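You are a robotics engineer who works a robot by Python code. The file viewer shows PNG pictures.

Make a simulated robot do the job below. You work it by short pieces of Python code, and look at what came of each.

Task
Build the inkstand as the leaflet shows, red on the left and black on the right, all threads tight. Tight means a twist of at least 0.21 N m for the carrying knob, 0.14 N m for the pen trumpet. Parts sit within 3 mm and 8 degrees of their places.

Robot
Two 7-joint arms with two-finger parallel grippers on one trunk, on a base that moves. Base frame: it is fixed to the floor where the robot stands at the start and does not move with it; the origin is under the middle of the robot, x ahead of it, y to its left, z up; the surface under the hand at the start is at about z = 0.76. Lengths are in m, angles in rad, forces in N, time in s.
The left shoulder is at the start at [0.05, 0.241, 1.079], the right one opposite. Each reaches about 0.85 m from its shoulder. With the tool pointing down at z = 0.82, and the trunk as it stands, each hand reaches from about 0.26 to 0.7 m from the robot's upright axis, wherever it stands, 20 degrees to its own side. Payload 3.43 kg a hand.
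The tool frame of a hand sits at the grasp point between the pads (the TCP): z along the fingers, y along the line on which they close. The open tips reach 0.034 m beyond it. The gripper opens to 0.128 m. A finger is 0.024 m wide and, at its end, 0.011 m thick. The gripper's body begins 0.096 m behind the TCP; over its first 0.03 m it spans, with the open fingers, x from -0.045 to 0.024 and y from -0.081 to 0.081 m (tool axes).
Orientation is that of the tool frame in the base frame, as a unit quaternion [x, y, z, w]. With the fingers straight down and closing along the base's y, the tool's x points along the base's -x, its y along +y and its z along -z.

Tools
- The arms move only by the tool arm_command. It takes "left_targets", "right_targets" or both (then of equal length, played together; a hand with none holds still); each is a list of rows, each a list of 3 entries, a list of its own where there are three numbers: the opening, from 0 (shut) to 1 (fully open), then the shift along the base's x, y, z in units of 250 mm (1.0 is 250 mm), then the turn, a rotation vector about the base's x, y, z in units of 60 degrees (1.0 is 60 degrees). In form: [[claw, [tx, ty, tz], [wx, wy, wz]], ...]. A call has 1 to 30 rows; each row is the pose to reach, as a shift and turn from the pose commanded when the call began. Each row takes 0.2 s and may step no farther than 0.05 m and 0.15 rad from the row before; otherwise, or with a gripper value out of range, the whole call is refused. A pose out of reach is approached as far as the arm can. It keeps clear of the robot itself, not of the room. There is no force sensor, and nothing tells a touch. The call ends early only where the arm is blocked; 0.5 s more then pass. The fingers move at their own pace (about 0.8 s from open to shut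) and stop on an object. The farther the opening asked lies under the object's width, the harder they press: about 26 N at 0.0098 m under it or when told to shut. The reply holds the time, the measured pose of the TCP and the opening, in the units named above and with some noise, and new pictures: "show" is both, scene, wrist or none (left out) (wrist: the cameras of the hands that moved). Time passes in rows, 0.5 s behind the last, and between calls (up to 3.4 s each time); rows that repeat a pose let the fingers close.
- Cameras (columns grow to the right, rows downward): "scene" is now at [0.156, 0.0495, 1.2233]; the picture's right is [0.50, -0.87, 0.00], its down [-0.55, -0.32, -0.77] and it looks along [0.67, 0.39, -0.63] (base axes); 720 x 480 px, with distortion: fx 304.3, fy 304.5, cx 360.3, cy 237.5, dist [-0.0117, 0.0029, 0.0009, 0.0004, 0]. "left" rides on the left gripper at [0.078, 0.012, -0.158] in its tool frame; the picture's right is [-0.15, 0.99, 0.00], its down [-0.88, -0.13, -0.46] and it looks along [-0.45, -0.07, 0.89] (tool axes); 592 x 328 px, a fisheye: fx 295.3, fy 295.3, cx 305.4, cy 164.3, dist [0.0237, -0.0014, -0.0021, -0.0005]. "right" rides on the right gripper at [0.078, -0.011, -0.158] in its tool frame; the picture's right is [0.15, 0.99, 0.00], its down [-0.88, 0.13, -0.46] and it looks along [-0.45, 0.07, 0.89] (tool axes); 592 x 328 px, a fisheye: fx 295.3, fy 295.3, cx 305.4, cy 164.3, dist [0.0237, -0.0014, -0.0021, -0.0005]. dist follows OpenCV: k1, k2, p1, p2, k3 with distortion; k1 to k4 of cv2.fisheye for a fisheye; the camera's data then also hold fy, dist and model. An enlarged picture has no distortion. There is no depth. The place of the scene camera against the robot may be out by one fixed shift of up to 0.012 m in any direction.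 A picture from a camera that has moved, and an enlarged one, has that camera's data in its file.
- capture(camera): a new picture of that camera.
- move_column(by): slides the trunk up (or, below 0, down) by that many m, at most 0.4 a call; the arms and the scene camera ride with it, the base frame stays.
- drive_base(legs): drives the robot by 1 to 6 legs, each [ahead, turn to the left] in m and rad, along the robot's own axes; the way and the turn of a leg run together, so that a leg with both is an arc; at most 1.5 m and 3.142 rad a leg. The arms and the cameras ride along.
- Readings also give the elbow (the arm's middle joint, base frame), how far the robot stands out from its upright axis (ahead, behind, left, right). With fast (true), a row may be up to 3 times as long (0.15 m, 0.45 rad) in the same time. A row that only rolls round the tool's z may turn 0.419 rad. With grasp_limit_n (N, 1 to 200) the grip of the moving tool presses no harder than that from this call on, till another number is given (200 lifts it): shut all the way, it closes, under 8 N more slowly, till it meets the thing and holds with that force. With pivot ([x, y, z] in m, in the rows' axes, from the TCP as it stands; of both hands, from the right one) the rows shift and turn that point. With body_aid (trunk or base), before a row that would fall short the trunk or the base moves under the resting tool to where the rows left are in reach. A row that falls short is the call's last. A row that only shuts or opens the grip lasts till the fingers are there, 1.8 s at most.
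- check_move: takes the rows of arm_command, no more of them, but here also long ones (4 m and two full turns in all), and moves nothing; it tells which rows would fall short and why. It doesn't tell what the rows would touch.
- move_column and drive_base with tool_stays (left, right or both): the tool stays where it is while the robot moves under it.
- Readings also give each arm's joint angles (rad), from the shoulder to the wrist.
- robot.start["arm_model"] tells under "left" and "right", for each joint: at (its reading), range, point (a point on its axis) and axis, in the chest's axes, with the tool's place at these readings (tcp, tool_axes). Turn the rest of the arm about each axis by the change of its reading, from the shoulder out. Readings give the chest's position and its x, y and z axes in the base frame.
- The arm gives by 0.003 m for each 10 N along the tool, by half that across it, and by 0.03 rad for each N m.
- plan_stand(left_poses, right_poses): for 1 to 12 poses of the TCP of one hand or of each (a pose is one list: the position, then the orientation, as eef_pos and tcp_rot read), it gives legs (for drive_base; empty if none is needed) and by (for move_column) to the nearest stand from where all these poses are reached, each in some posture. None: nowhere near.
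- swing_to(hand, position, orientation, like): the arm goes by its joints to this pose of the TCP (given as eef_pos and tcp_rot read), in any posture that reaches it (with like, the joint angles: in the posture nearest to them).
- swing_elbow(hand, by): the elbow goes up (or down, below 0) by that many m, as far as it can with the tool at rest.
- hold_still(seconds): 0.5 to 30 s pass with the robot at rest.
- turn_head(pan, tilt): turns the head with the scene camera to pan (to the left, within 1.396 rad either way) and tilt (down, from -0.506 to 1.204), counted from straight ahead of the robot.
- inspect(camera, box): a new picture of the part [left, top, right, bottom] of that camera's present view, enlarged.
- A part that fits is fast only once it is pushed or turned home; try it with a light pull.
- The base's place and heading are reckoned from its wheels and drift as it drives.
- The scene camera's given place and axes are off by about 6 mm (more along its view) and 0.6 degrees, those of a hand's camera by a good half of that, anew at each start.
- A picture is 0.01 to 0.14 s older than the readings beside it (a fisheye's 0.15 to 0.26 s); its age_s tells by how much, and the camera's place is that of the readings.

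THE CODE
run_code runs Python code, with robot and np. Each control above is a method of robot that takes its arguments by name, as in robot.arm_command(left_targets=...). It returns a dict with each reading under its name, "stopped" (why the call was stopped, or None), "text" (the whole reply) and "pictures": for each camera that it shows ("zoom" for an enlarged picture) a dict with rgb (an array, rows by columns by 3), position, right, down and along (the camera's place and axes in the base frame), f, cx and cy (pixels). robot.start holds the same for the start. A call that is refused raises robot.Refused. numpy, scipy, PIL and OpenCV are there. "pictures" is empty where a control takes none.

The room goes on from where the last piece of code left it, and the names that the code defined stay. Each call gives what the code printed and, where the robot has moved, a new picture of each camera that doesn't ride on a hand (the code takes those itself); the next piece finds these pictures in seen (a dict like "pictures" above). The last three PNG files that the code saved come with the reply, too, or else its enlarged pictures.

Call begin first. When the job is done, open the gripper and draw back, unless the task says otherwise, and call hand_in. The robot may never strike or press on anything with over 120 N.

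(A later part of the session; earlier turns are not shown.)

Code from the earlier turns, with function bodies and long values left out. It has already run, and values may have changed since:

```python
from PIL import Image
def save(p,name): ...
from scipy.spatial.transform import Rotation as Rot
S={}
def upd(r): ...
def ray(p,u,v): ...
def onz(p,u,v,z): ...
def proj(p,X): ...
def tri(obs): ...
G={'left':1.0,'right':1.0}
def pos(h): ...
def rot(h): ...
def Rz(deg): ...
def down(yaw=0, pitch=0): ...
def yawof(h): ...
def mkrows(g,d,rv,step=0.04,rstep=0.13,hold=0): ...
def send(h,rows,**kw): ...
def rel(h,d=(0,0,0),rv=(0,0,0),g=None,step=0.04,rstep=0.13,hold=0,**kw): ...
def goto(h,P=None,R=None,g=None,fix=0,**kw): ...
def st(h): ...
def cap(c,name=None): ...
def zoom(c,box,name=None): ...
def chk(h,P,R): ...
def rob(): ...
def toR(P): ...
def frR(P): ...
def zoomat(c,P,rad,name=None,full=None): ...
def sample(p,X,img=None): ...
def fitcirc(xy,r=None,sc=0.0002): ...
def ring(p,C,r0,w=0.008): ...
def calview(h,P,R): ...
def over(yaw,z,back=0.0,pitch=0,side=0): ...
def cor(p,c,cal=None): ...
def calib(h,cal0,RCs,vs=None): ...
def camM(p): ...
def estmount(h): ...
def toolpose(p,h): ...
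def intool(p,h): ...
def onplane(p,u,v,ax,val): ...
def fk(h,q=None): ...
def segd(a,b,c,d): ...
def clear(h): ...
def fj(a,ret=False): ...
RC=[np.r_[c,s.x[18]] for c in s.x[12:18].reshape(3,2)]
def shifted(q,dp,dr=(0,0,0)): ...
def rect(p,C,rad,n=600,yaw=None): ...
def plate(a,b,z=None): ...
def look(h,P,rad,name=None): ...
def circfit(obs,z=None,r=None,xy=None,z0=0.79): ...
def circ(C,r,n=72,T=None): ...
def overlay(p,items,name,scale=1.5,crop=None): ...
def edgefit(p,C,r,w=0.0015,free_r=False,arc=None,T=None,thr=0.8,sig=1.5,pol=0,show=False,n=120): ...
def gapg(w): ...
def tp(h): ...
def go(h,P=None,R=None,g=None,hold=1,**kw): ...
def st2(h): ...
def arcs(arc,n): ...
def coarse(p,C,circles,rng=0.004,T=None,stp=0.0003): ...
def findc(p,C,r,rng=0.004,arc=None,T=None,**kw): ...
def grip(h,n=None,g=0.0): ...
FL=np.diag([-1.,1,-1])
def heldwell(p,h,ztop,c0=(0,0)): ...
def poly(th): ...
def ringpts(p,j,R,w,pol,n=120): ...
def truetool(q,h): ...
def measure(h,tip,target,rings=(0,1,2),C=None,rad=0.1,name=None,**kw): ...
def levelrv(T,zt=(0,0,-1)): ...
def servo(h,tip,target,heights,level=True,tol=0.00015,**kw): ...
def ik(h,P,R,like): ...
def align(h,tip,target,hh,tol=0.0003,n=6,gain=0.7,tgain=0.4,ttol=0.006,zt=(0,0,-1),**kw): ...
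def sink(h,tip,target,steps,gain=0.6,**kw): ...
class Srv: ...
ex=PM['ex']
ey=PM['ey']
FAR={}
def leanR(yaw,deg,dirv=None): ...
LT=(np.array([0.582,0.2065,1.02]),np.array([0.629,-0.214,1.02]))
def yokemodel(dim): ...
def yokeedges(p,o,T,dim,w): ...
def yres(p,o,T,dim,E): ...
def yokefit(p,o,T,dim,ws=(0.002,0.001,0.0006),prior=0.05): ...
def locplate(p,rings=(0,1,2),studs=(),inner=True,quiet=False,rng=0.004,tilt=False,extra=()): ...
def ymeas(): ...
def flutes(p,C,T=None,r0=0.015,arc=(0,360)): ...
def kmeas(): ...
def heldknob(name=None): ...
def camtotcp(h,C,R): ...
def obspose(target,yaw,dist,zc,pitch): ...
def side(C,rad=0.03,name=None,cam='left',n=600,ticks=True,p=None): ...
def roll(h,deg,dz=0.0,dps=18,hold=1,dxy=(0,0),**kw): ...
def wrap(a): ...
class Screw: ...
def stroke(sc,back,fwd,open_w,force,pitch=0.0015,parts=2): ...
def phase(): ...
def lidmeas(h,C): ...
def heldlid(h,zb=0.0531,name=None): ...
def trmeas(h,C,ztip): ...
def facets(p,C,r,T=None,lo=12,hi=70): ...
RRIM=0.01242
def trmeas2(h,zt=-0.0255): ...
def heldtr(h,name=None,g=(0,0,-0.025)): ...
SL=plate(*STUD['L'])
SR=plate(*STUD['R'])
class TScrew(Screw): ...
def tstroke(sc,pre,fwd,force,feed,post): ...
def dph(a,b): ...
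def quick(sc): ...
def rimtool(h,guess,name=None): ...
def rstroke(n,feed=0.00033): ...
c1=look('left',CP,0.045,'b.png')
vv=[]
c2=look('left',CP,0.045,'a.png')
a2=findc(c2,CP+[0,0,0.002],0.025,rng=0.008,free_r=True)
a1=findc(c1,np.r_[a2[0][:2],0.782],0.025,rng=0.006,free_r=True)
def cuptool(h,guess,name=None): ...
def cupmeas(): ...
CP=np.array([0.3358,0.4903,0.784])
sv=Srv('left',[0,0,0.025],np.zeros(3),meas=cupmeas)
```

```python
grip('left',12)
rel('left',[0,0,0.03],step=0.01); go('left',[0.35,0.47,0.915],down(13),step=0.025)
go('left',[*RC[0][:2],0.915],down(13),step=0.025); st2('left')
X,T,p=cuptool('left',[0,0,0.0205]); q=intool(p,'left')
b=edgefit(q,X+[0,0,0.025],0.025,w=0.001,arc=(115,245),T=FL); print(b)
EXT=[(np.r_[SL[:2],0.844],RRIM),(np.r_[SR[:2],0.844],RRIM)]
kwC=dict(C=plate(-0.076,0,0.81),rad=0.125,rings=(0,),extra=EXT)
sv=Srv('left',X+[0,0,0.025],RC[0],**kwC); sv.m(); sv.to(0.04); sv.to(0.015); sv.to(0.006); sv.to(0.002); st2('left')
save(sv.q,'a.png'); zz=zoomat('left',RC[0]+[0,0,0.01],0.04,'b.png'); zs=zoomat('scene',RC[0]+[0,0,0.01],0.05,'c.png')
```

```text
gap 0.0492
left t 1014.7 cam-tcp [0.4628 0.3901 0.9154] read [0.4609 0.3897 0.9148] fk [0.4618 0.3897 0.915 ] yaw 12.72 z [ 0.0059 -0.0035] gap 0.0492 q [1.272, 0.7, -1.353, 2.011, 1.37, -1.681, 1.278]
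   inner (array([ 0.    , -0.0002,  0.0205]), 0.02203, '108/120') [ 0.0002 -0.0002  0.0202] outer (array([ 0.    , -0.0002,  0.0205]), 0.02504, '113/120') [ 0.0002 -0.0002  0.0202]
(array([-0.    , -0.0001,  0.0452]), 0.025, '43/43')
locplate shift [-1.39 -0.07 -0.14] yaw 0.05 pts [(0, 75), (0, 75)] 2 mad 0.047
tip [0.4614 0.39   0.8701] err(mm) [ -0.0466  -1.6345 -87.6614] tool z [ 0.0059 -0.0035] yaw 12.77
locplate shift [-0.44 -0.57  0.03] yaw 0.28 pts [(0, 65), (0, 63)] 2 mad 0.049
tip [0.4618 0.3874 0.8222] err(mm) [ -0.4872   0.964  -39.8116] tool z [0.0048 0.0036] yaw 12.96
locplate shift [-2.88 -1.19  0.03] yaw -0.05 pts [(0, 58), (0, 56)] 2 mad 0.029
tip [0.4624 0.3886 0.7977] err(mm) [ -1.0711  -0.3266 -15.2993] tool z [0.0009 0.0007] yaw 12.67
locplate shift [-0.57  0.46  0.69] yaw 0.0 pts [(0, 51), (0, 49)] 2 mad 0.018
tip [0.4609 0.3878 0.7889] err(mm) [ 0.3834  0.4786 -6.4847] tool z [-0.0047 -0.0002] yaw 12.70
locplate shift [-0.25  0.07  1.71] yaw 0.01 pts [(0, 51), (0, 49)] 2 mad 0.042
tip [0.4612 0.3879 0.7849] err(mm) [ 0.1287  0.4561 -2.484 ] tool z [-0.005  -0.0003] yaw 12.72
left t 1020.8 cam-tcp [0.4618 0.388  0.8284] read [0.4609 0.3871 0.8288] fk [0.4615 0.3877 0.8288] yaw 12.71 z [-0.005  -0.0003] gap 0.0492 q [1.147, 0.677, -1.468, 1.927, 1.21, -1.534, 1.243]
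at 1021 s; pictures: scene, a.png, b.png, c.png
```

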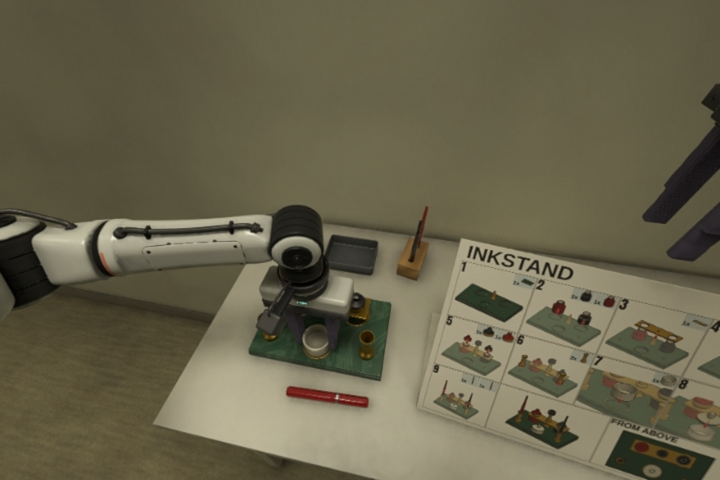

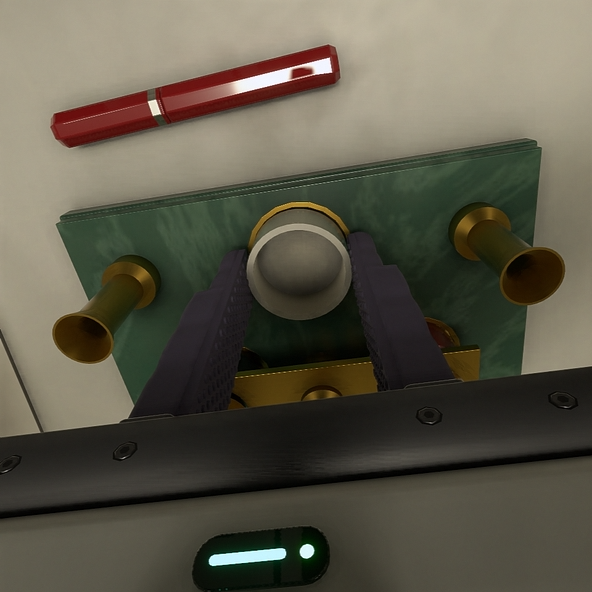

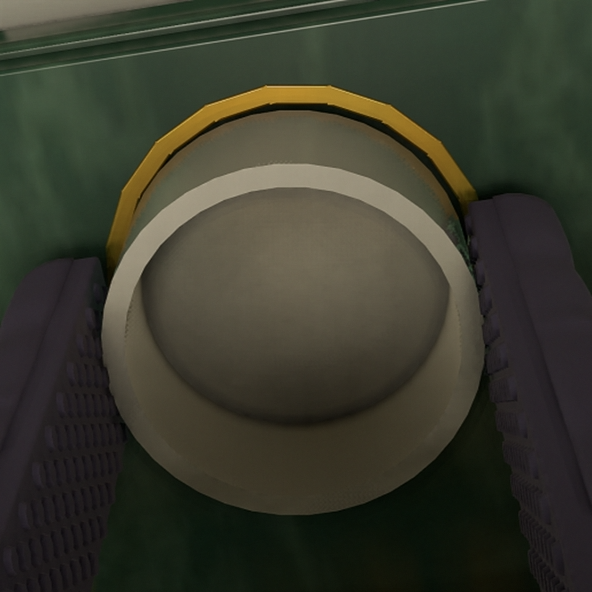

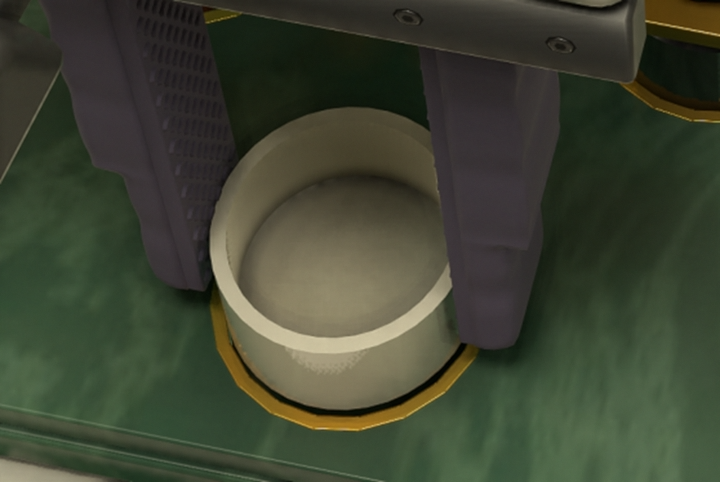

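```python
sv.kw['quiet']=True; sv.hist=sv.hist[-2:]
c=sv.sink([0.003,0.003,0.003,0.002,0.0015,0.0015]); cuptool('left',[0,0,0.0205])
zs=zoomat('scene',RC[0]+[0,0,0.01],0.05,'c.png')
```

```text
tip [0.4616 0.3892 0.7817] err(mm) [-0.324  -0.8704  0.7081] tool z [-0.0054 -0.0016] yaw 12.69
tip [0.4617 0.3891 0.7791] err(mm) [-0.3839 -0.7903  3.3039] tool z [-0.0049  0.0001] yaw 12.71
tip [0.4617 0.3891 0.7759] err(mm) [-0.3489 -0.7591  6.4681] tool z [-0.005 -0.001] yaw 12.69
tip [0.4617 0.3891 0.7743] err(mm) [-0.3733 -0.7709  8.1439] tool z [-0.0038  0.0008] yaw 12.75
tip [0.4617 0.389  0.7741] err(mm) [-0.4225 -0.725   8.2664] tool z [-0.0024  0.0007] yaw 12.77
contact
   inner (array([ 0.0001, -0.0002,  0.0205]), 0.02203, '111/120') [ 0.0002 -0.0002  0.0202] outer (array([ 0.0001, -0.0002,  0.0205]), 0.02504, '115/120') [ 0.0002 -0.0002  0.0202]
at 1026 s; pictures: scene, c.png
```

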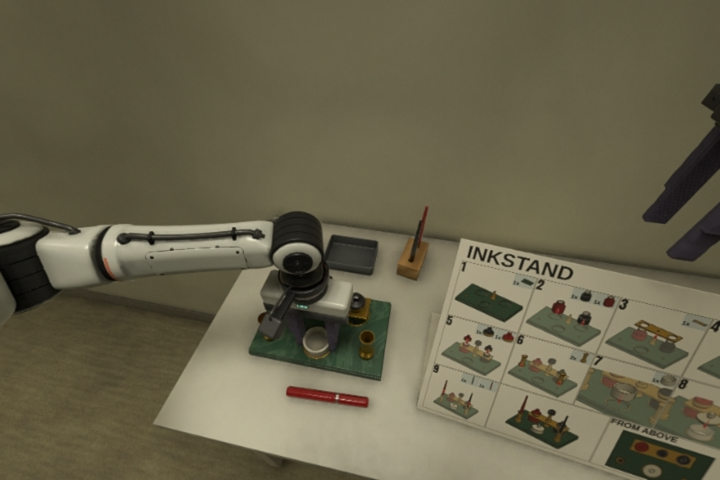

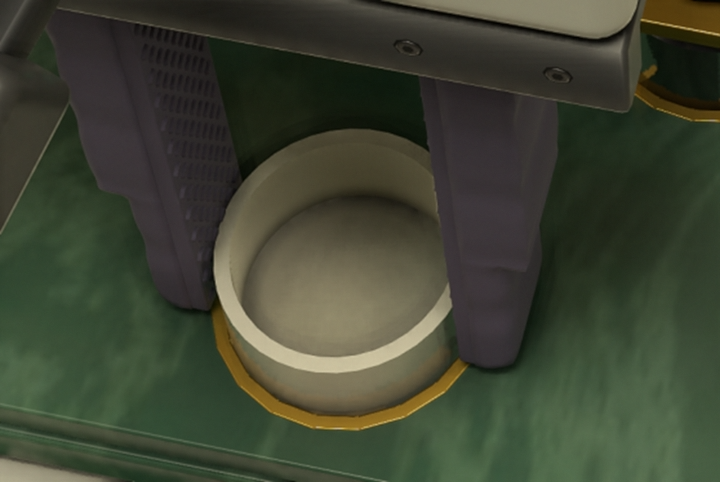

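```python
rel('left',[0,0,0.001]); rel('left',g=gapg(0.06),hold=2)
rel('left',[0,0,0.10],step=0.02,hold=1)
q=locplate(look('left',plate(-0.076,0,0.81),0.12),rings=(0,),extra=EXT)
o=findc(q,[*RC[0][:2],0.799],0.022,free_r=True); print(o,(o[0]-RC[0])*1000); CUP=o[0].copy()
go('left',[0.40,0.66,0.98],down(-30),step=0.03,g=1.0); st2('left')
r=upd(robot.drive_base(legs=[[0.07,0]])); print(S['robot x, y, heading'],r['stopped'])
WL=FAR['wlidknob'].copy()
go('right',[WL[0]+0.003,WL[1]-0.01,1.04],down(103),g=gapg(0.05),step=0.03)
r=upd(robot.swing_elbow(hand='right',by=0.10)); print(clear('right'))
go('right',[WL[0]+0.013,WL[1]-0.055,0.88],down(103,20),step=0.025); st2('right'); print(clear('right'))
b2=look('right',[*WL[:2],0.775],0.04,'a.png')
go('right',[WL[0],WL[1],0.86],down(103),step=0.02); st2('right'); print(clear('right'))
b3=look('right',[*WL[:2],0.775],0.04,'b.png')
```

```text
locplate shift [-2.09 -0.81  0.16] yaw -0.04 pts [(0, 73), (0, 63)] 2 mad 0.051
(array([0.4617, 0.3889, 0.799 ]), 0.02192, '117/120') [ 0.3422  0.6283 16.5937]
left t 1032.6 cam-tcp [0.3994 0.6577 0.9794] read [0.3984 0.6578 0.9801] fk [0.3976 0.6574 0.98  ] yaw -29.65 z [-0.0046 -0.0008] gap 0.128 q [1.346, 1.393, -1.218, 1.89, 1.576, -1.712, -0.244]
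[0.1732, 0.1794, 0.217] None
{'upper': np.float64(0.318), 'fore': np.float64(0.279), 'hand': np.float64(0.14), 'elbow': [0.517, -0.179, 1.329]}
right t 1038.3 cam-tcp [ 0.7579 -0.0336  0.8799] read [ 0.7574 -0.0352  0.8791] fk [ 0.7568 -0.0345  0.8801] yaw 102.79 z [-0.0753  0.3335] gap 0.0502 q [1.71, 0.934, -2.08, 1.295, 2.138, -1.134, -1.414]
{'upper': np.float64(0.214), 'fore': np.float64(0.132), 'hand': np.float64(0.152), 'elbow': [0.52, -0.238, 1.203]}
right t 1040.1 cam-tcp [0.7409 0.0206 0.8619] read [0.74   0.0198 0.8621] fk [0.7406 0.0208 0.8617] yaw 102.69 z [0.0009 0.0044] gap 0.0502 q [1.759, 0.71, -2.166, 1.477, 1.777, -1.117, -0.897]
{'upper': np.float64(0.216), 'fore': np.float64(0.138), 'hand': np.float64(0.137), 'elbow': [0.555, -0.18, 1.224]}
at 1041 s; pictures: scene, a.png, b.png
```

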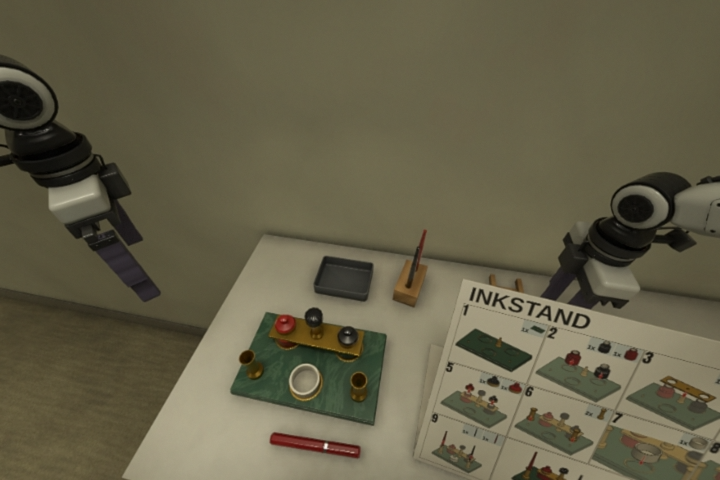

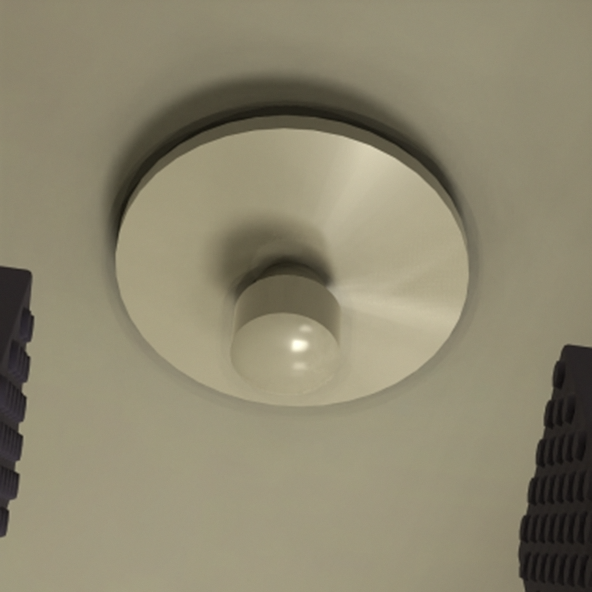

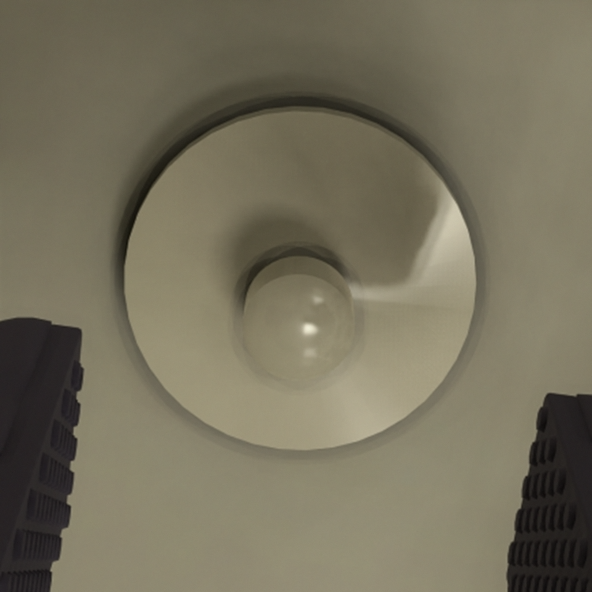

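```python
l1=circfit([(b2,[(116,260),(469,275),(290,128),(292,406)]),(b3,[(124,278),(476,282),(300,110),(300,450)])],z0=0.768); print('rim top',l1)
print('rim bottom',circfit([(b2,[(290,115)])],r=l1[0][3],xy=l1[0],z0=0.76))
l3=circfit([(b2,[(231,354),(342,356),(287,313),(286,397)]),(b3,[(243,328),(355,330),(299,274),(299,386)])],z0=0.783); print('knob top edge',l3)
print('knob bottom',circfit([(b2,[(288,274)]),(b3,[(299,257)])],r=l3[0][3],xy=l3[0],z0=0.78))
WLc=l1[0]
overlay(b2,[circ(WLc,WLc[3]),circ(l3[0],l3[0][3]),circ([*WLc[:2],0.7585],0.0213)],'a.png');
```

```text
rim top (array([0.7424, 0.0204, 0.771 , 0.0248]), 0.58)
rim bottom (array([0.7424, 0.0204, 0.7681, 0.0248]), 0.0)
knob top edge (array([0.7421, 0.021 , 0.7872, 0.0076]), 0.54)
knob bottom (array([0.7421, 0.021 , 0.7791, 0.0076]), 0.02)
at 1041 s; pictures: a.png
```

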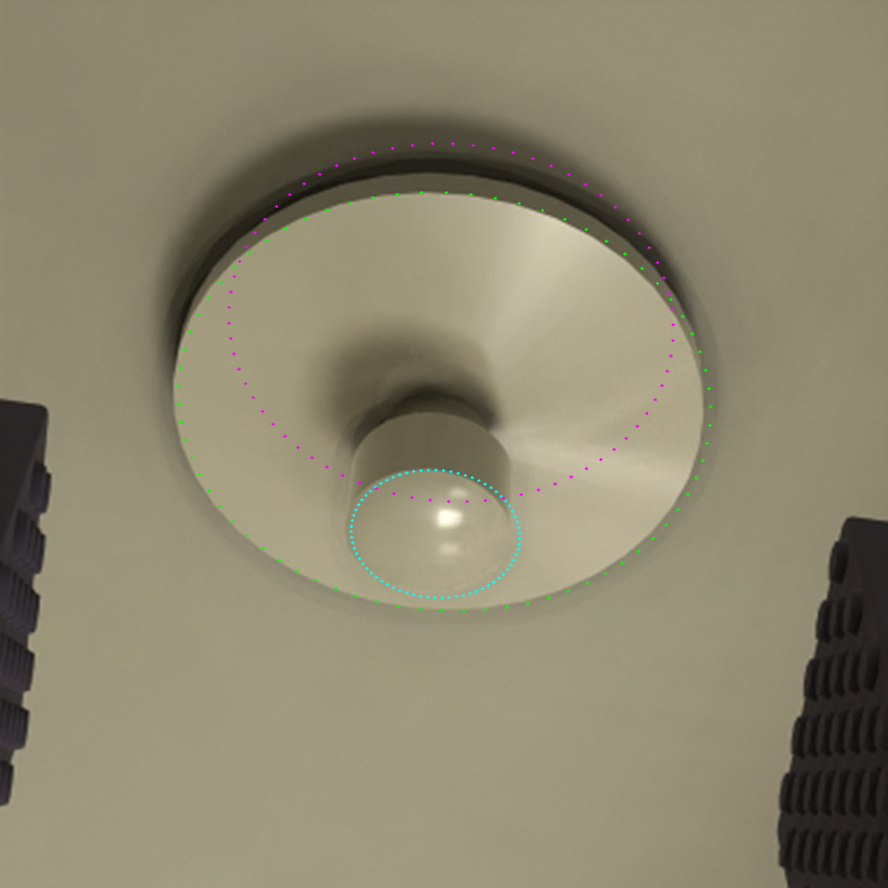

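```python
def wltool(h,guess,name=None,arc=None):
    o,T=tp(h); p=look(h,o+T@np.array(guess),0.04); q=intool(p,h); best=None
    for dz in (0,-0.003,0.003):
        c=coarse(q,np.array(guess)+[0,0,dz],[(0,0.025,arc)],0.005,FL)
        a=edgefit(q,c,0.025,w=0.0008,free_r=True,T=FL,thr=0.25,pol=-1,arc=arc)
        if a is None: continue
        n=int(a[2].split('/')[0])/int(a[2].split('/')[1])
        if best is None or n>best[0]: best=(n,a)
        if n>0.8: break
    n,a=best
    if n<0.6: raise RuntimeError('poor %s'%(a,))
    X=q['position']+(a[0]-q['position'])*0.025/a[1]
    print('   rim',a,X)
    if name: overlay(q,[circ(X,0.025),circ(X-[0,0,0.016],0.0076),circ(X-[0,0,0.008],0.0076)],name)
    return X,toolpose(p,h)[1],p
WLp=np.array([0.7424,0.0215,0.768])
def wlmeas():
    o,T=tp('right'); X,T,p=wltool('right',T.T@(WLp-o)); e=T@(X-[0,0,0.040]); print('err',(e*1000).round(2),T[:2,2]); return e,T,p
rel('right',g=gapg(0.06))
sv=Srv('right',[0,0,0.03],np.zeros(3),meas=wlmeas); sv.m(); sv.to(0.025); sv.to(0.01); sv.to(0.0); st2('right'); print(clear('right'))
X,T,p=wltool('right',[0,0,0.040],'a.png')
```

```text
rim (array([ 0.0002, -0.0008,  0.0938]), 0.02502, '109/120') [ 0.0003 -0.0008  0.0936]
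err [  0.84   0.2  -53.62] [0.0002 0.0057]
   rim (array([-0.0013, -0.0008,  0.0669]), 0.02528, '107/120') [-0.0004 -0.0009  0.0644]
err [  0.76   0.48 -24.44] [-0.0018 -0.0057]
   rim (array([-0.    , -0.0001,  0.049 ]), 0.02495, '108/120') [-0.0002 -0.0001  0.0495]
err [ 0.01  0.17 -9.46] [-0.0048 -0.0043]
   rim (array([ 0.0001, -0.0002,  0.039 ]), 0.02499, '106/120') [ 0.0001 -0.0002  0.0391]
err [ 0.17 -0.01  0.91] [-0.0015 -0.0055]
right t 1045.4 cam-tcp [0.7409 0.0233 0.8067] read [0.7426 0.0214 0.8069] fk [0.7417 0.0217 0.8076] yaw 103.27 z [-0.0015 -0.0055] gap 0.0594 q [1.632, 0.663, -2.164, 1.393, 1.733, -1.042, -0.913]
{'upper': np.float64(0.184), 'fore': np.float64(0.103), 'hand': np.float64(0.139), 'elbow': [0.563, -0.166, 1.194]}
   rim (array([-0.0003, -0.0002,  0.04  ]), 0.02514, '109/120') [ 0.0002 -0.0002  0.0389]
at 1046 s; pictures: scene, a.png
```

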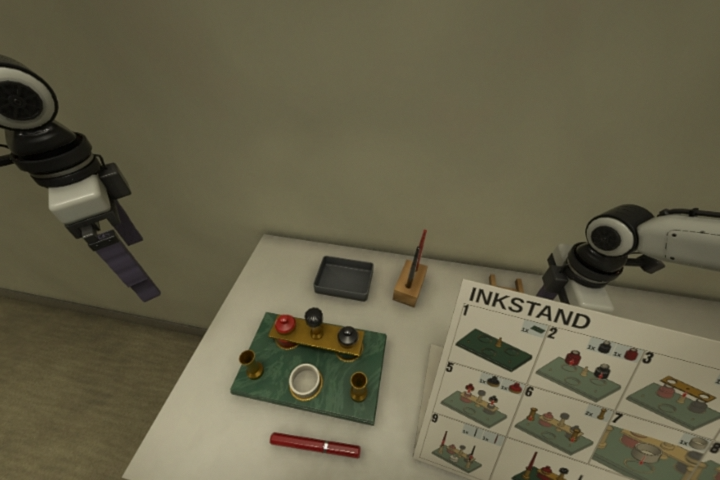

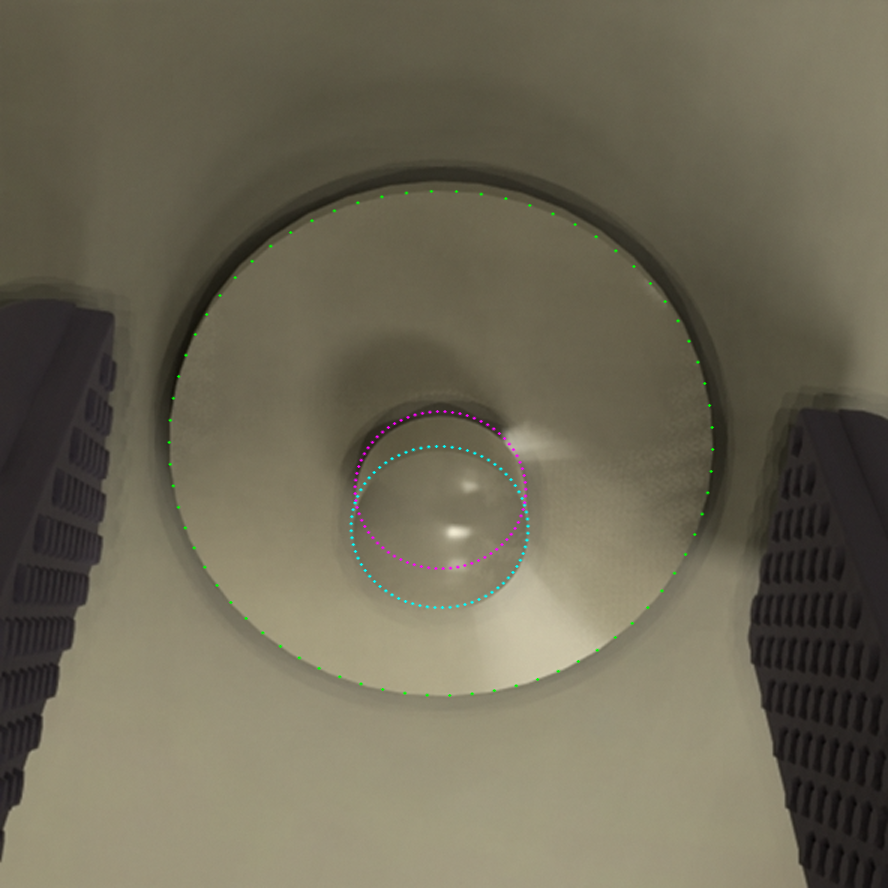

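```python
rel('right',[0,0,0.0013],hold=1); wltool('right',[0,0,0.040])
grip('right',12)
rel('right',[0,0,0.03],step=0.01)
go('right',[0.74,0.03,1.11],down(103),step=0.03); print(clear('right'))
go('right',plate(-0.076,0,1.11),down(30),step=0.03); print(clear('right'))
go('right',[*CUP[:2],0.90],down(13),step=0.025); st2('right'); print(clear('right'))
o,T=tp('right'); p=look('right',o+T[:,2]*0.04,0.04); q=intool(p,'right')
a=findc(q,[0,0,0.0403],0.025,arc=(125,235),T=FL,rng=0.002); b=findc(q,[0,0,0.0403],0.025,arc=(-20,20),T=FL,rng=0.001); print(a,b)
overlay(q,[circ([0.0002,-0.0001,0.0403],0.025),circ([0.0002,-0.0001,0.0433],0.025),circ([0.0002,-0.0001,0.0243],0.0076)],'a.png');
```

```text
rim (array([ 0.0002, -0.0002,  0.04  ]), 0.02501, '108/120') [ 0.0002 -0.0002  0.0399]
gap 0.0137
{'upper': np.float64(0.312), 'fore': np.float64(0.31), 'hand': np.float64(0.166), 'elbow': [0.525, -0.179, 1.321]}
{'upper': np.float64(0.335), 'fore': np.float64(0.349), 'hand': np.float64(0.234), 'elbow': [0.497, 0.088, 1.363]}
right t 1060.5 cam-tcp [0.4634 0.3908 0.9028] read [0.4631 0.3913 0.9029] fk [0.4617 0.3911 0.9029] yaw 13.24 z [-0.0025  0.0013] gap 0.0137 q [1.808, -0.3, -1.958, 1.468, 1.871, -1.148, 1.648]
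{'upper': np.float64(0.244), 'fore': np.float64(0.203), 'hand': np.float64(0.22), 'elbow': [0.528, 0.121, 1.255]}
(array([-0.0002,  0.    ,  0.0403]), 0.025, '36/36') (array([-0.0004,  0.0001,  0.0403]), 0.025, '10/13')
at 1061 s; pictures: scene, a.png
```

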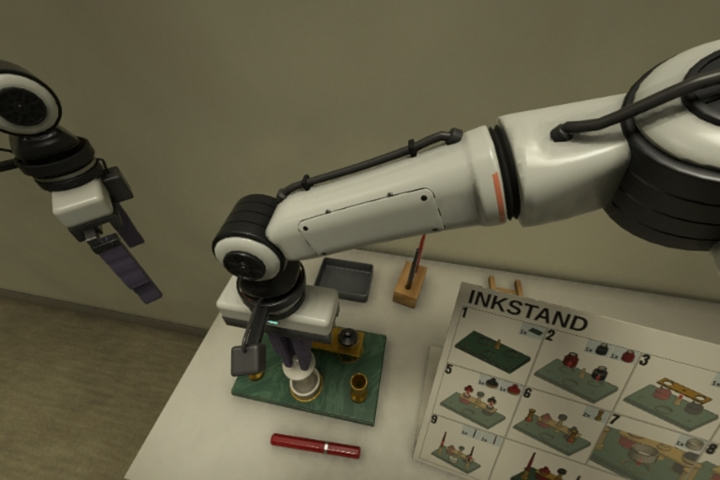

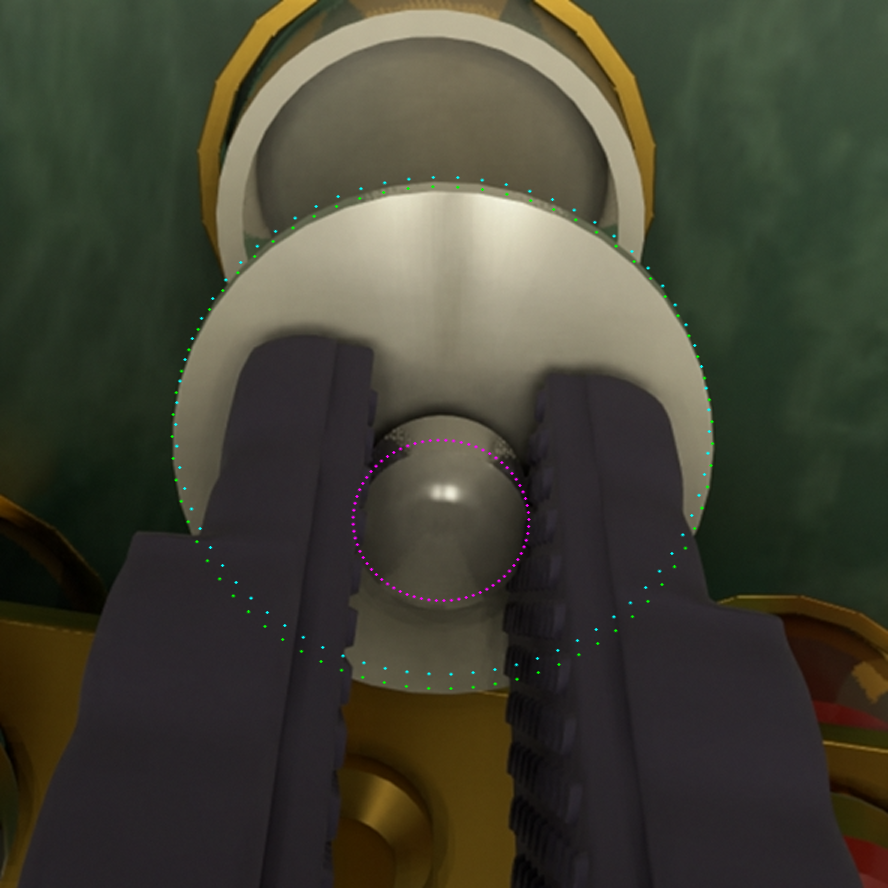

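```python
kwC=dict(C=plate(-0.076,0,0.81),rad=0.125,rings=(0,),extra=EXT,rng=0.006)
sv=Srv('right',[0.0,0.0,0.049],CUP,**kwC); sv.m(); 
o=findc(sv.q,CUP,0.022,arc=(130,250),rng=0.001); print('cup again',o,(o[0]-CUP)*1000)
sv.to(0.025); sv.to(0.01); sv.to(0.003); print(clear('right')); zs=zoomat('scene',RC[0]+[0,0,0.02],0.05,'a.png')
sv.hist=sv.hist[1:]; sv.kw['quiet']=True
if np.linalg.norm(sv.ideal()[:2])<0.0008: c=sv.sink([0.003,0.0025,0.002,0.0015,0.0015,0.0015])
zs=zoomat('scene',RC[0]+[0,0,0.02],0.05,'b.png'); zz=zoomat('right',RC[0]+[0,0,0.02],0.04,'c.png')
```

```text
locplate shift [-0.9   0.98 -0.29] yaw -0.04 pts [(0, 72), (0, 61)] 2 mad 0.045
tip [0.4633 0.3917 0.8542] err(mm) [ -1.6137  -2.788  -55.2198] tool z [0.001  0.0012] yaw 13.18
cup again (array([0.4618, 0.3891, 0.799 ]), 0.022, '40/40') [0.1013 0.1508 0.    ]
locplate shift [-1.59  1.73 -0.79] yaw -0.06 pts [(0, 67), (0, 61)] 2 mad 0.045
tip [0.4615 0.3881 0.8227] err(mm) [  0.1782   0.8323 -23.6855] tool z [0.0005 0.0013] yaw 13.19
locplate shift [0.48 1.1  0.28] yaw -0.08 pts [(0, 64), (0, 57)] 2 mad 0.047
tip [0.4608 0.3877 0.8095] err(mm) [  0.853    1.241  -10.5187] tool z [0.0012 0.0015] yaw 13.18
locplate shift [-1.54  1.16 -0.13] yaw -0.07 pts [(0, 65), (0, 58)] 2 mad 0.044
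tip [0.4612 0.3889 0.801 ] err(mm) [ 0.4765  0.0709 -2.0113] tool z [0.0016 0.0007] yaw 13.16
{'upper': np.float64(0.197), 'fore': np.float64(0.159), 'hand': np.float64(0.217), 'elbow': [0.535, 0.123, 1.209]}
tip [0.4611 0.3888 0.7979] err(mm) [0.5978 0.1032 1.0928] tool z [0.0013 0.0019] yaw 13.19
tip [0.4614 0.3888 0.7958] err(mm) [0.2968 0.1708 3.2335] tool z [0.0009 0.0037] yaw 13.23
tip [0.4613 0.3889 0.794 ] err(mm) [0.3442 0.0932 4.9803] tool z [0.0013 0.0018] yaw 13.22
tip [0.4616 0.3888 0.7933] err(mm) [0.0248 0.1833 5.6811] tool z [-0.0001  0.0016] yaw 13.20
tip [0.4616 0.3888 0.7933] err(mm) [0.0571 0.1318 5.7045] tool z [0.0009 0.0018] yaw 13.20
contact
at 1071 s; pictures: scene, a.png, b.png, c.png
```

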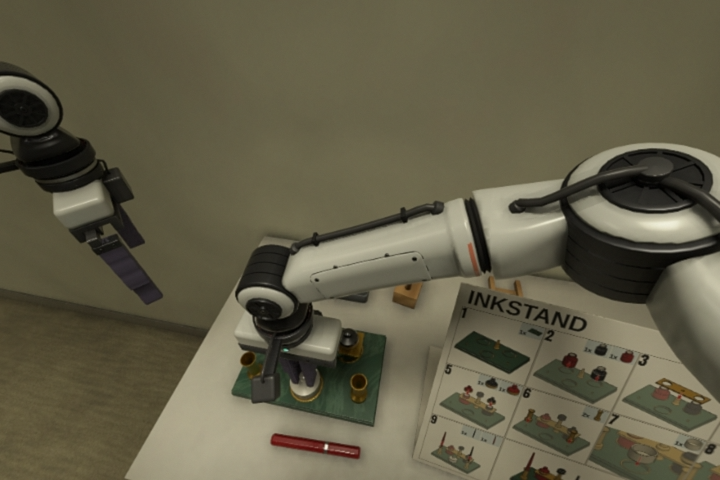

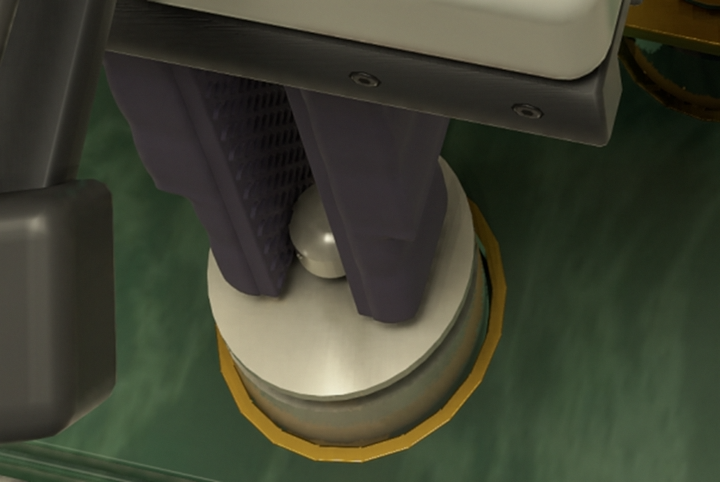

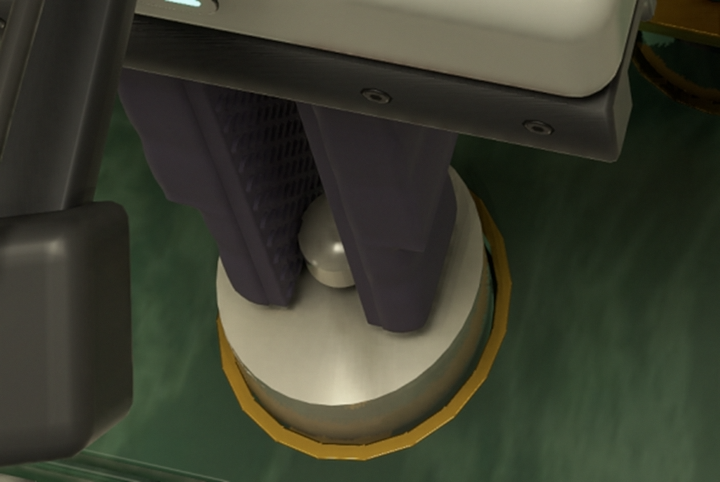

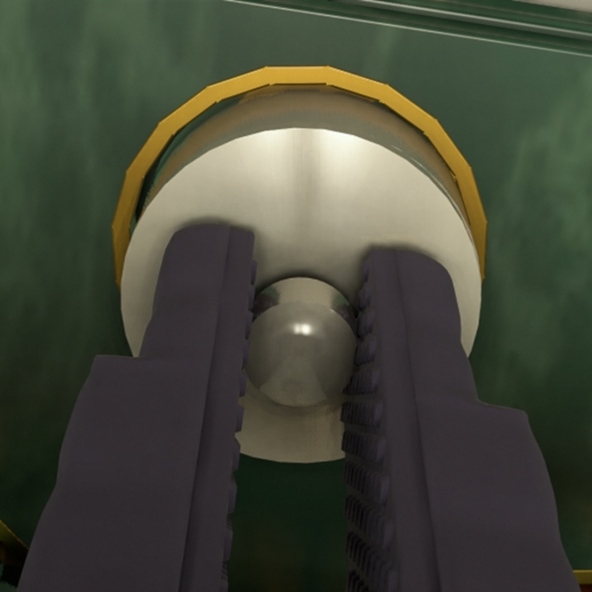

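```python
rel('right',[0,0,0.001]); rel('right',g=gapg(0.026),hold=1)
rel('right',[0,0,0.10],step=0.02)
go('right',plate(-0.04,-0.03,1.10),down(40),step=0.03,g=gapg(0.07))
PB=np.array([0.71,0.295,0.85])
go('right',[0.70,0.27,1.08],down(60),step=0.03); st2('right'); print(clear('right'))
e1=look('right',PB,0.07,'a.png')
Po,Ro=obspose(PB,-55,0.36,0.93,50); print(Po)
go('left',Po+[0,0,0.05],Ro,step=0.03); go('left',Po,Ro,step=0.03); st2('left')
e2=look('left',PB,0.11,'b.png')
```

```text
right t 1077.5 cam-tcp [0.6999 0.2685 1.0775] read [0.6998 0.2681 1.0763] fk [0.7003 0.2685 1.0781] yaw 59.89 z [ 0.004  -0.0014] gap 0.0697 q [1.845, 0.124, -1.62, 1.087, 1.815, -1.682, 0.147]
{'upper': np.float64(0.255), 'fore': np.float64(0.258), 'hand': np.float64(0.146), 'elbow': [0.57, -0.0, 1.275]}
[0.5926 0.4435 0.8876]
left t 1081.9 cam-tcp [0.5949 0.4392 0.897 ] read [0.5949 0.4389 0.896 ] fk [0.594  0.4387 0.8962] yaw -54.15 z [ 0.4388 -0.6416] gap 0.1277 q [0.922, 1.15, -1.262, 1.885, 1.862, -0.637, -0.791]
at 1082 s; pictures: scene, a.png, b.png
```

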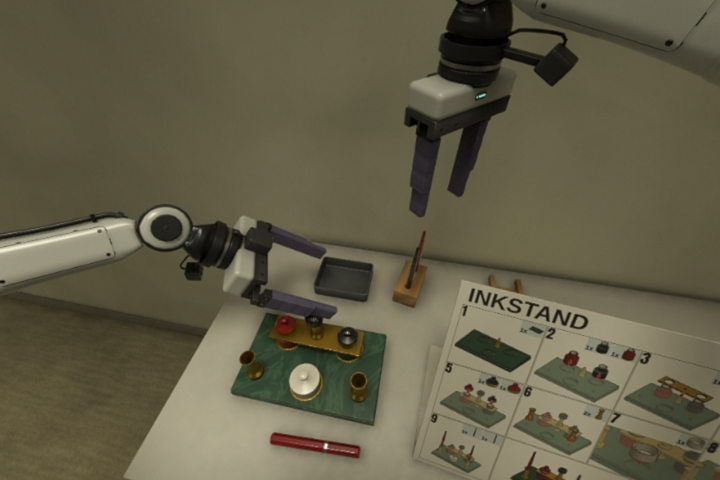

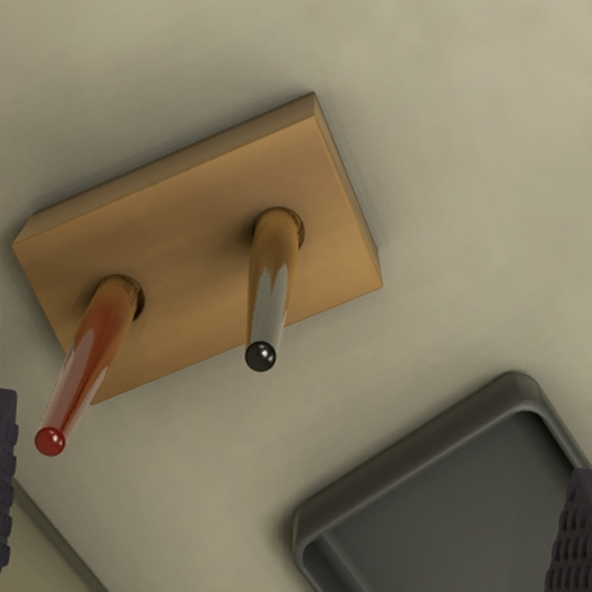

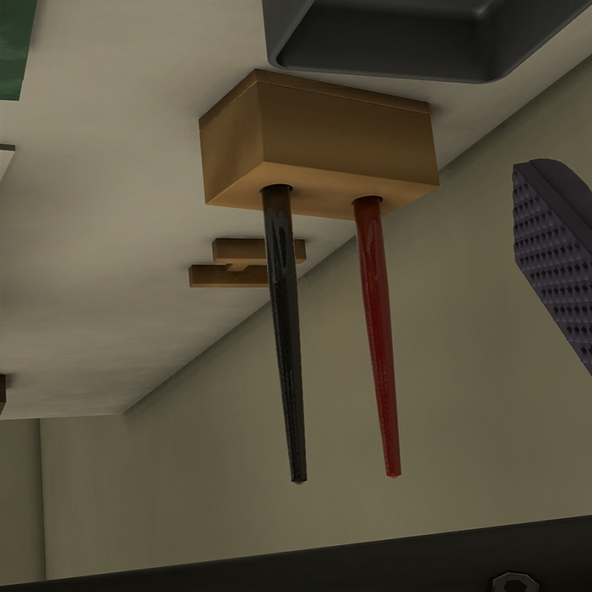

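```python
zs=zoomat('scene',plate(0,0,0.87),0.06,'a.png')
rel('left',[0,0,0.07],step=0.012,hold=1); st2('left')
go('left',[0.50,0.52,1.0],down(-30),step=0.03)
go('left',plate(-0.06,0.0,0.97),down(13),step=0.03); st2('left')
p=look('left',plate(-0.05,0,0.81),0.125,'b.png'); q=locplate(p,rings=(0,),extra=EXT,rng=0.008)
f=flutes(q,plate(0,0,0.8755)); print('knob',f,(f[0]-plate(0,0))*1000)
zs=zoomat('scene',plate(-0.03,0,0.82),0.13,'c.png')
```

```text
left t 1083.9 cam-tcp [0.5915 0.4412 0.9561] read [0.5911 0.4399 0.9545] fk [0.5921 0.4417 0.9545] yaw -54.91 z [ 0.4396 -0.6228] gap 0.128 q [1.025, 1.203, -1.206, 1.984, 1.817, -0.747, -0.653]
left t 1087.9 cam-tcp [0.4767 0.3917 0.9688] read [0.4761 0.3915 0.9691] fk [0.4756 0.3919 0.9682] yaw 12.87 z [ 0.0013 -0.0018] gap 0.128 q [1.459, 0.75, -1.396, 2.218, 1.564, -1.698, 1.468]
locplate shift [-0.11  0.77  0.64] yaw 0.06 pts [(0, 73), (0, 68)] 2 mad 0.075
knob (array([0.5357, 0.4053, 0.8755]), np.float64(0.01503), np.float64(2.1), np.float64(0.00028)) [ 0.5402  0.0154 93.0937]
at 1088 s; pictures: scene, a.png, b.png, c.png
```

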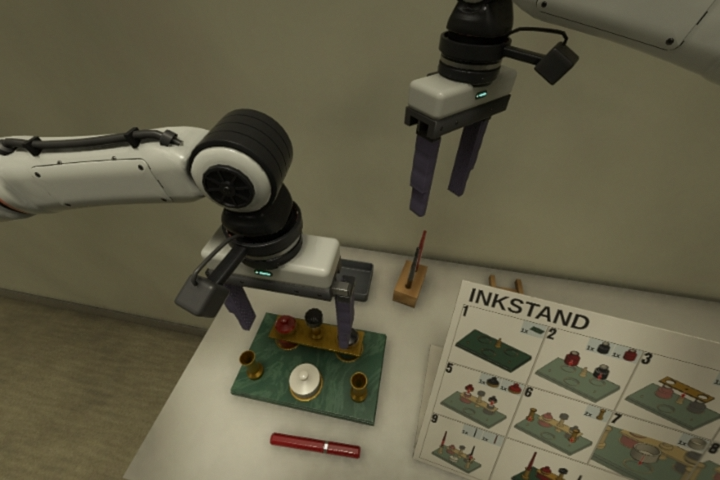

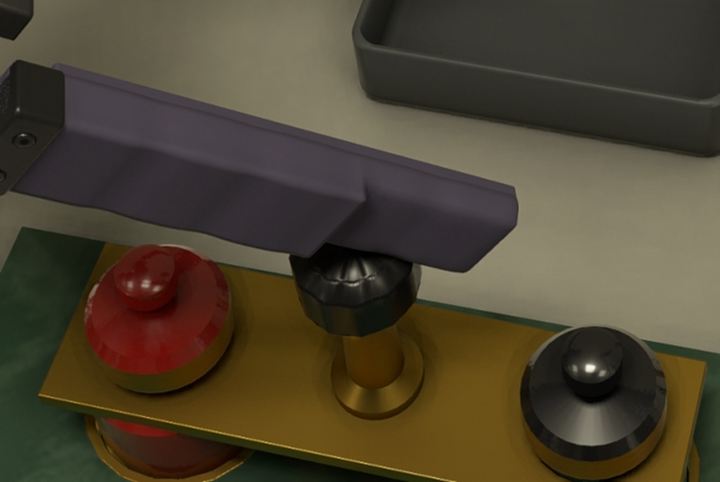

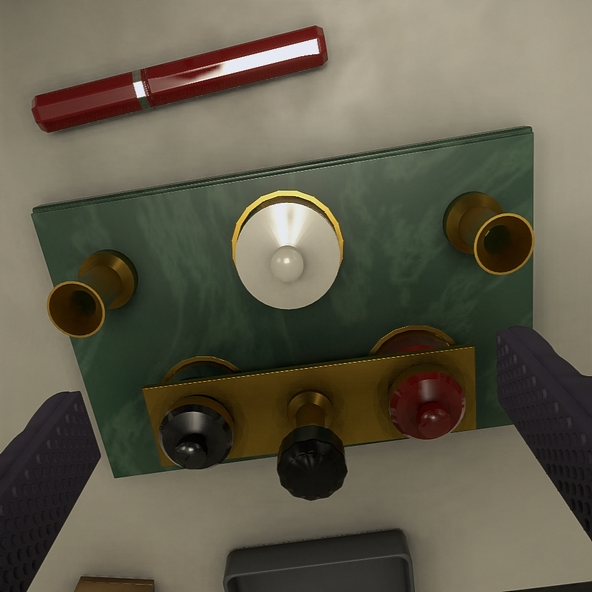

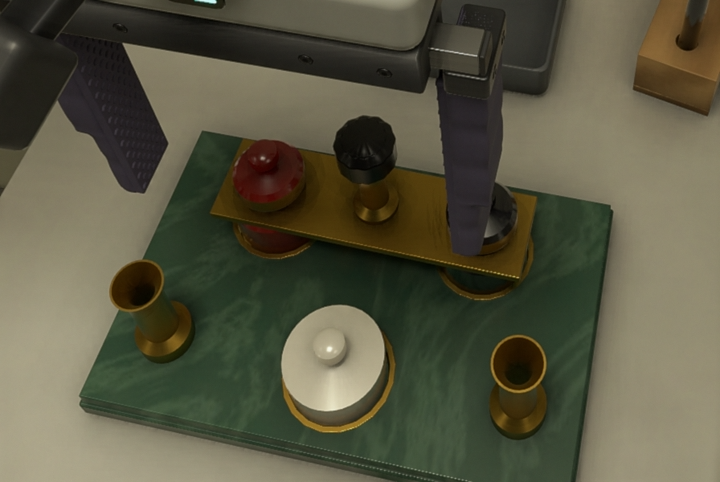

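```python
bt=tri([(e1,260,356),(e2,299,481)]); rt_=tri([(e1,49,441),(e2,394,474)]); print(bt,rt_)
bh=tri([(e1,274,232),(e2,276,189)]); rh=tri([(e1,116,298),(e2,368,202)]); print(bh,rh)
for t,h_ in((bt[0],bh[0]),(rt_[0],rh[0])): d=t-h_; print(d/np.linalg.norm(d),np.linalg.norm(d),t@ex,t@ey)
im1=side(np.r_[bh[0][:2],0.85],rad=0.075,p=e2,n=750); im2=side(np.r_[rh[0][:2],0.85],rad=0.075,p=e2,n=750)
Image.fromarray(np.hstack([im1[:,:500],im2[:,250:500]])).save('a.png')
```

```text
(array([0.7135, 0.283 , 0.9209]), [0.0007, 0.0007]) (array([0.7615, 0.2839, 0.9204]), [0.0007, 0.0007])
(array([0.7142, 0.2864, 0.7997]), [0.0003, 0.0003]) (array([0.7619, 0.2872, 0.8005]), [0.0008, 0.0008])
[-0.0057 -0.0281  0.9996] 0.12122880006744928 0.758736305018702 0.11630429115232882
[-0.0033 -0.028   0.9996] 0.11997447086304369 0.8057194534742207 0.10638869291265746
at 1088 s; pictures: a.png
```

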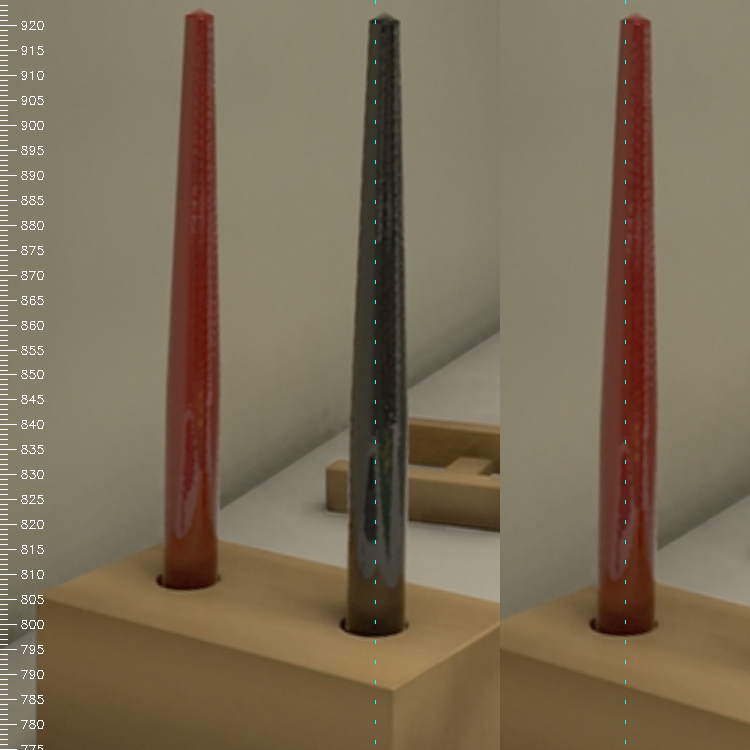

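```python
def handpts(gap):
    P=[]
    for s_ in(1,-1):
        for z in np.arange(-0.096,0.0341,0.01).tolist()+[0.034]:
            th=0.011 if z>0.005 else 0.018
            for x in(-0.013,0,0.013):
                for y in(gap/2,gap/2+th): P.append([x,s_*y,z])
    w=max(0.064,gap/2+0.018)
    for x in np.linspace(-0.045,0.024,5):
        for y in np.linspace(-w,w,12):
            for z in(-0.096,-0.125,-0.155): P.append([x,y,z])
    for x in(0.06,0.085,0.115):
        for y in(-0.035,0,0.035):
            for z in(-0.14,-0.17,-0.2): P.append([x,y,z])
    for z in(-0.18,-0.21,-0.24):
        for t in np.linspace(0,6.28,12): P.append([0.05*np.cos(t),0.05*np.sin(t),z])
    return np.array(P)
OB={'knob':(plate(0,0),0.016,0.882),'lidR':(RC[1],0.02,0.85),'lidB':(RC[2],0.02,0.85),'trL':(SL,0.014,0.845),'trR':(SR,0.014,0.845),'pot':(RC[0],0.026,0.822),
    'penB':(bh[0],0.01,0.923),'penR':(rh[0],0.01,0.923),'block':((bh[0]+rh[0])/2,0.05,0.80)}
def clearance(h,P,R,g=None,skip=(),frm=None):
    o,T=tp(h) if frm is None else frm; Ra=Rot.from_matrix(T); rv=(R*Ra.inv()).as_rotvec(); H=handpts(0.128*(G[h] if g is None else g)); best={}
    a,b=LT; c=np.array([0.439,0.188,0.76]); d=np.array([0.482,-0.225,0.76]); t=np.linspace(0,1,25)[:,None]
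    LP=np.vstack([(a+(b-a)*t)*(1-u)+(c+(d-c)*t)*u for u in np.linspace(0,1,18)])
    from scipy.spatial import cKDTree; tr_=cKDTree(LP)
    for u in np.linspace(0,1,21):
        X=o+(np.array(P)-o)*u+(Rot.from_rotvec(rv*u)*Ra).apply(H)
        ds={k:np.hypot(np.maximum(np.linalg.norm(X[:,:2]-C[:2],axis=1)-r_,0),np.maximum(X[:,2]-zt,0)).min() for k,(C,r_,zt) in OB.items() if k not in skip}
        ds['wall']=0.88-(X@ex).max(); ds['table']=X[:,2].min()-0.76; ds['leaflet']=tr_.query(X)[0].min()
        for k,v in ds.items(): best[k]=min(best.get(k,9),v)
    k=min(best,key=best.get); return k,round(float(best[k]),3)
def sgo(h,P,R,g=None,skip=(),need=0.012,**kw):
    k,v=clearance(h,P,R,g,skip)
    if v<need: raise RuntimeError('too close to %s: %.3f'%(k,v))
    print('  nearest',k,v); return go(h,P,R,g=g,**kw)
Po,Ro=obspose(SR,12.9-74,0.48,0.875,55)
sgo('left',[0.42,0.58,0.98],down(-61),step=0.03)
sgo('left',Po+[0,0,0.08],Ro,step=0.03); sgo('left',Po,Ro,step=0.02); st2('left')
PBk=np.array([0.7142,0.2866,0.835])
sgo('right',[*PBk[:2],1.08],down(5),g=gapg(0.034),step=0.03); r=upd(robot.swing_elbow(hand='right',by=0.05))
sgo('right',[*PBk[:2],0.975],down(5),step=0.025); st2('right'); print(clear('right'))
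e3=look('right',[*PBk[:2],0.87],0.05,'a.png')
```

```text
nearest knob 0.078
  nearest trL 0.108
  nearest table 0.057
left t 1094.3 cam-tcp [0.324  0.5597 0.8469] read [0.3227 0.5596 0.8475] fk [0.3218 0.5591 0.8462] yaw -61.13 z [ 0.39   -0.7157] gap 0.128 q [1.56, 1.962, -2.307, 1.96, 2.485, -0.916, -2.005]
  nearest wall 0.061
  nearest penB 0.019
right t 1098.9 cam-tcp [0.7131 0.2855 0.9756] read [0.7123 0.2857 0.9763] fk [0.7132 0.2859 0.9755] yaw 4.96 z [ 0.0044 -0.0031] gap 0.0341 q [1.897, -0.009, -2.124, 1.028, 2.15, -1.306, 0.997]
{'upper': np.float64(0.26), 'fore': np.float64(0.228), 'hand': np.float64(0.153), 'elbow': [0.56, 0.036, 1.28]}
at 1099 s; pictures: scene, a.png
```

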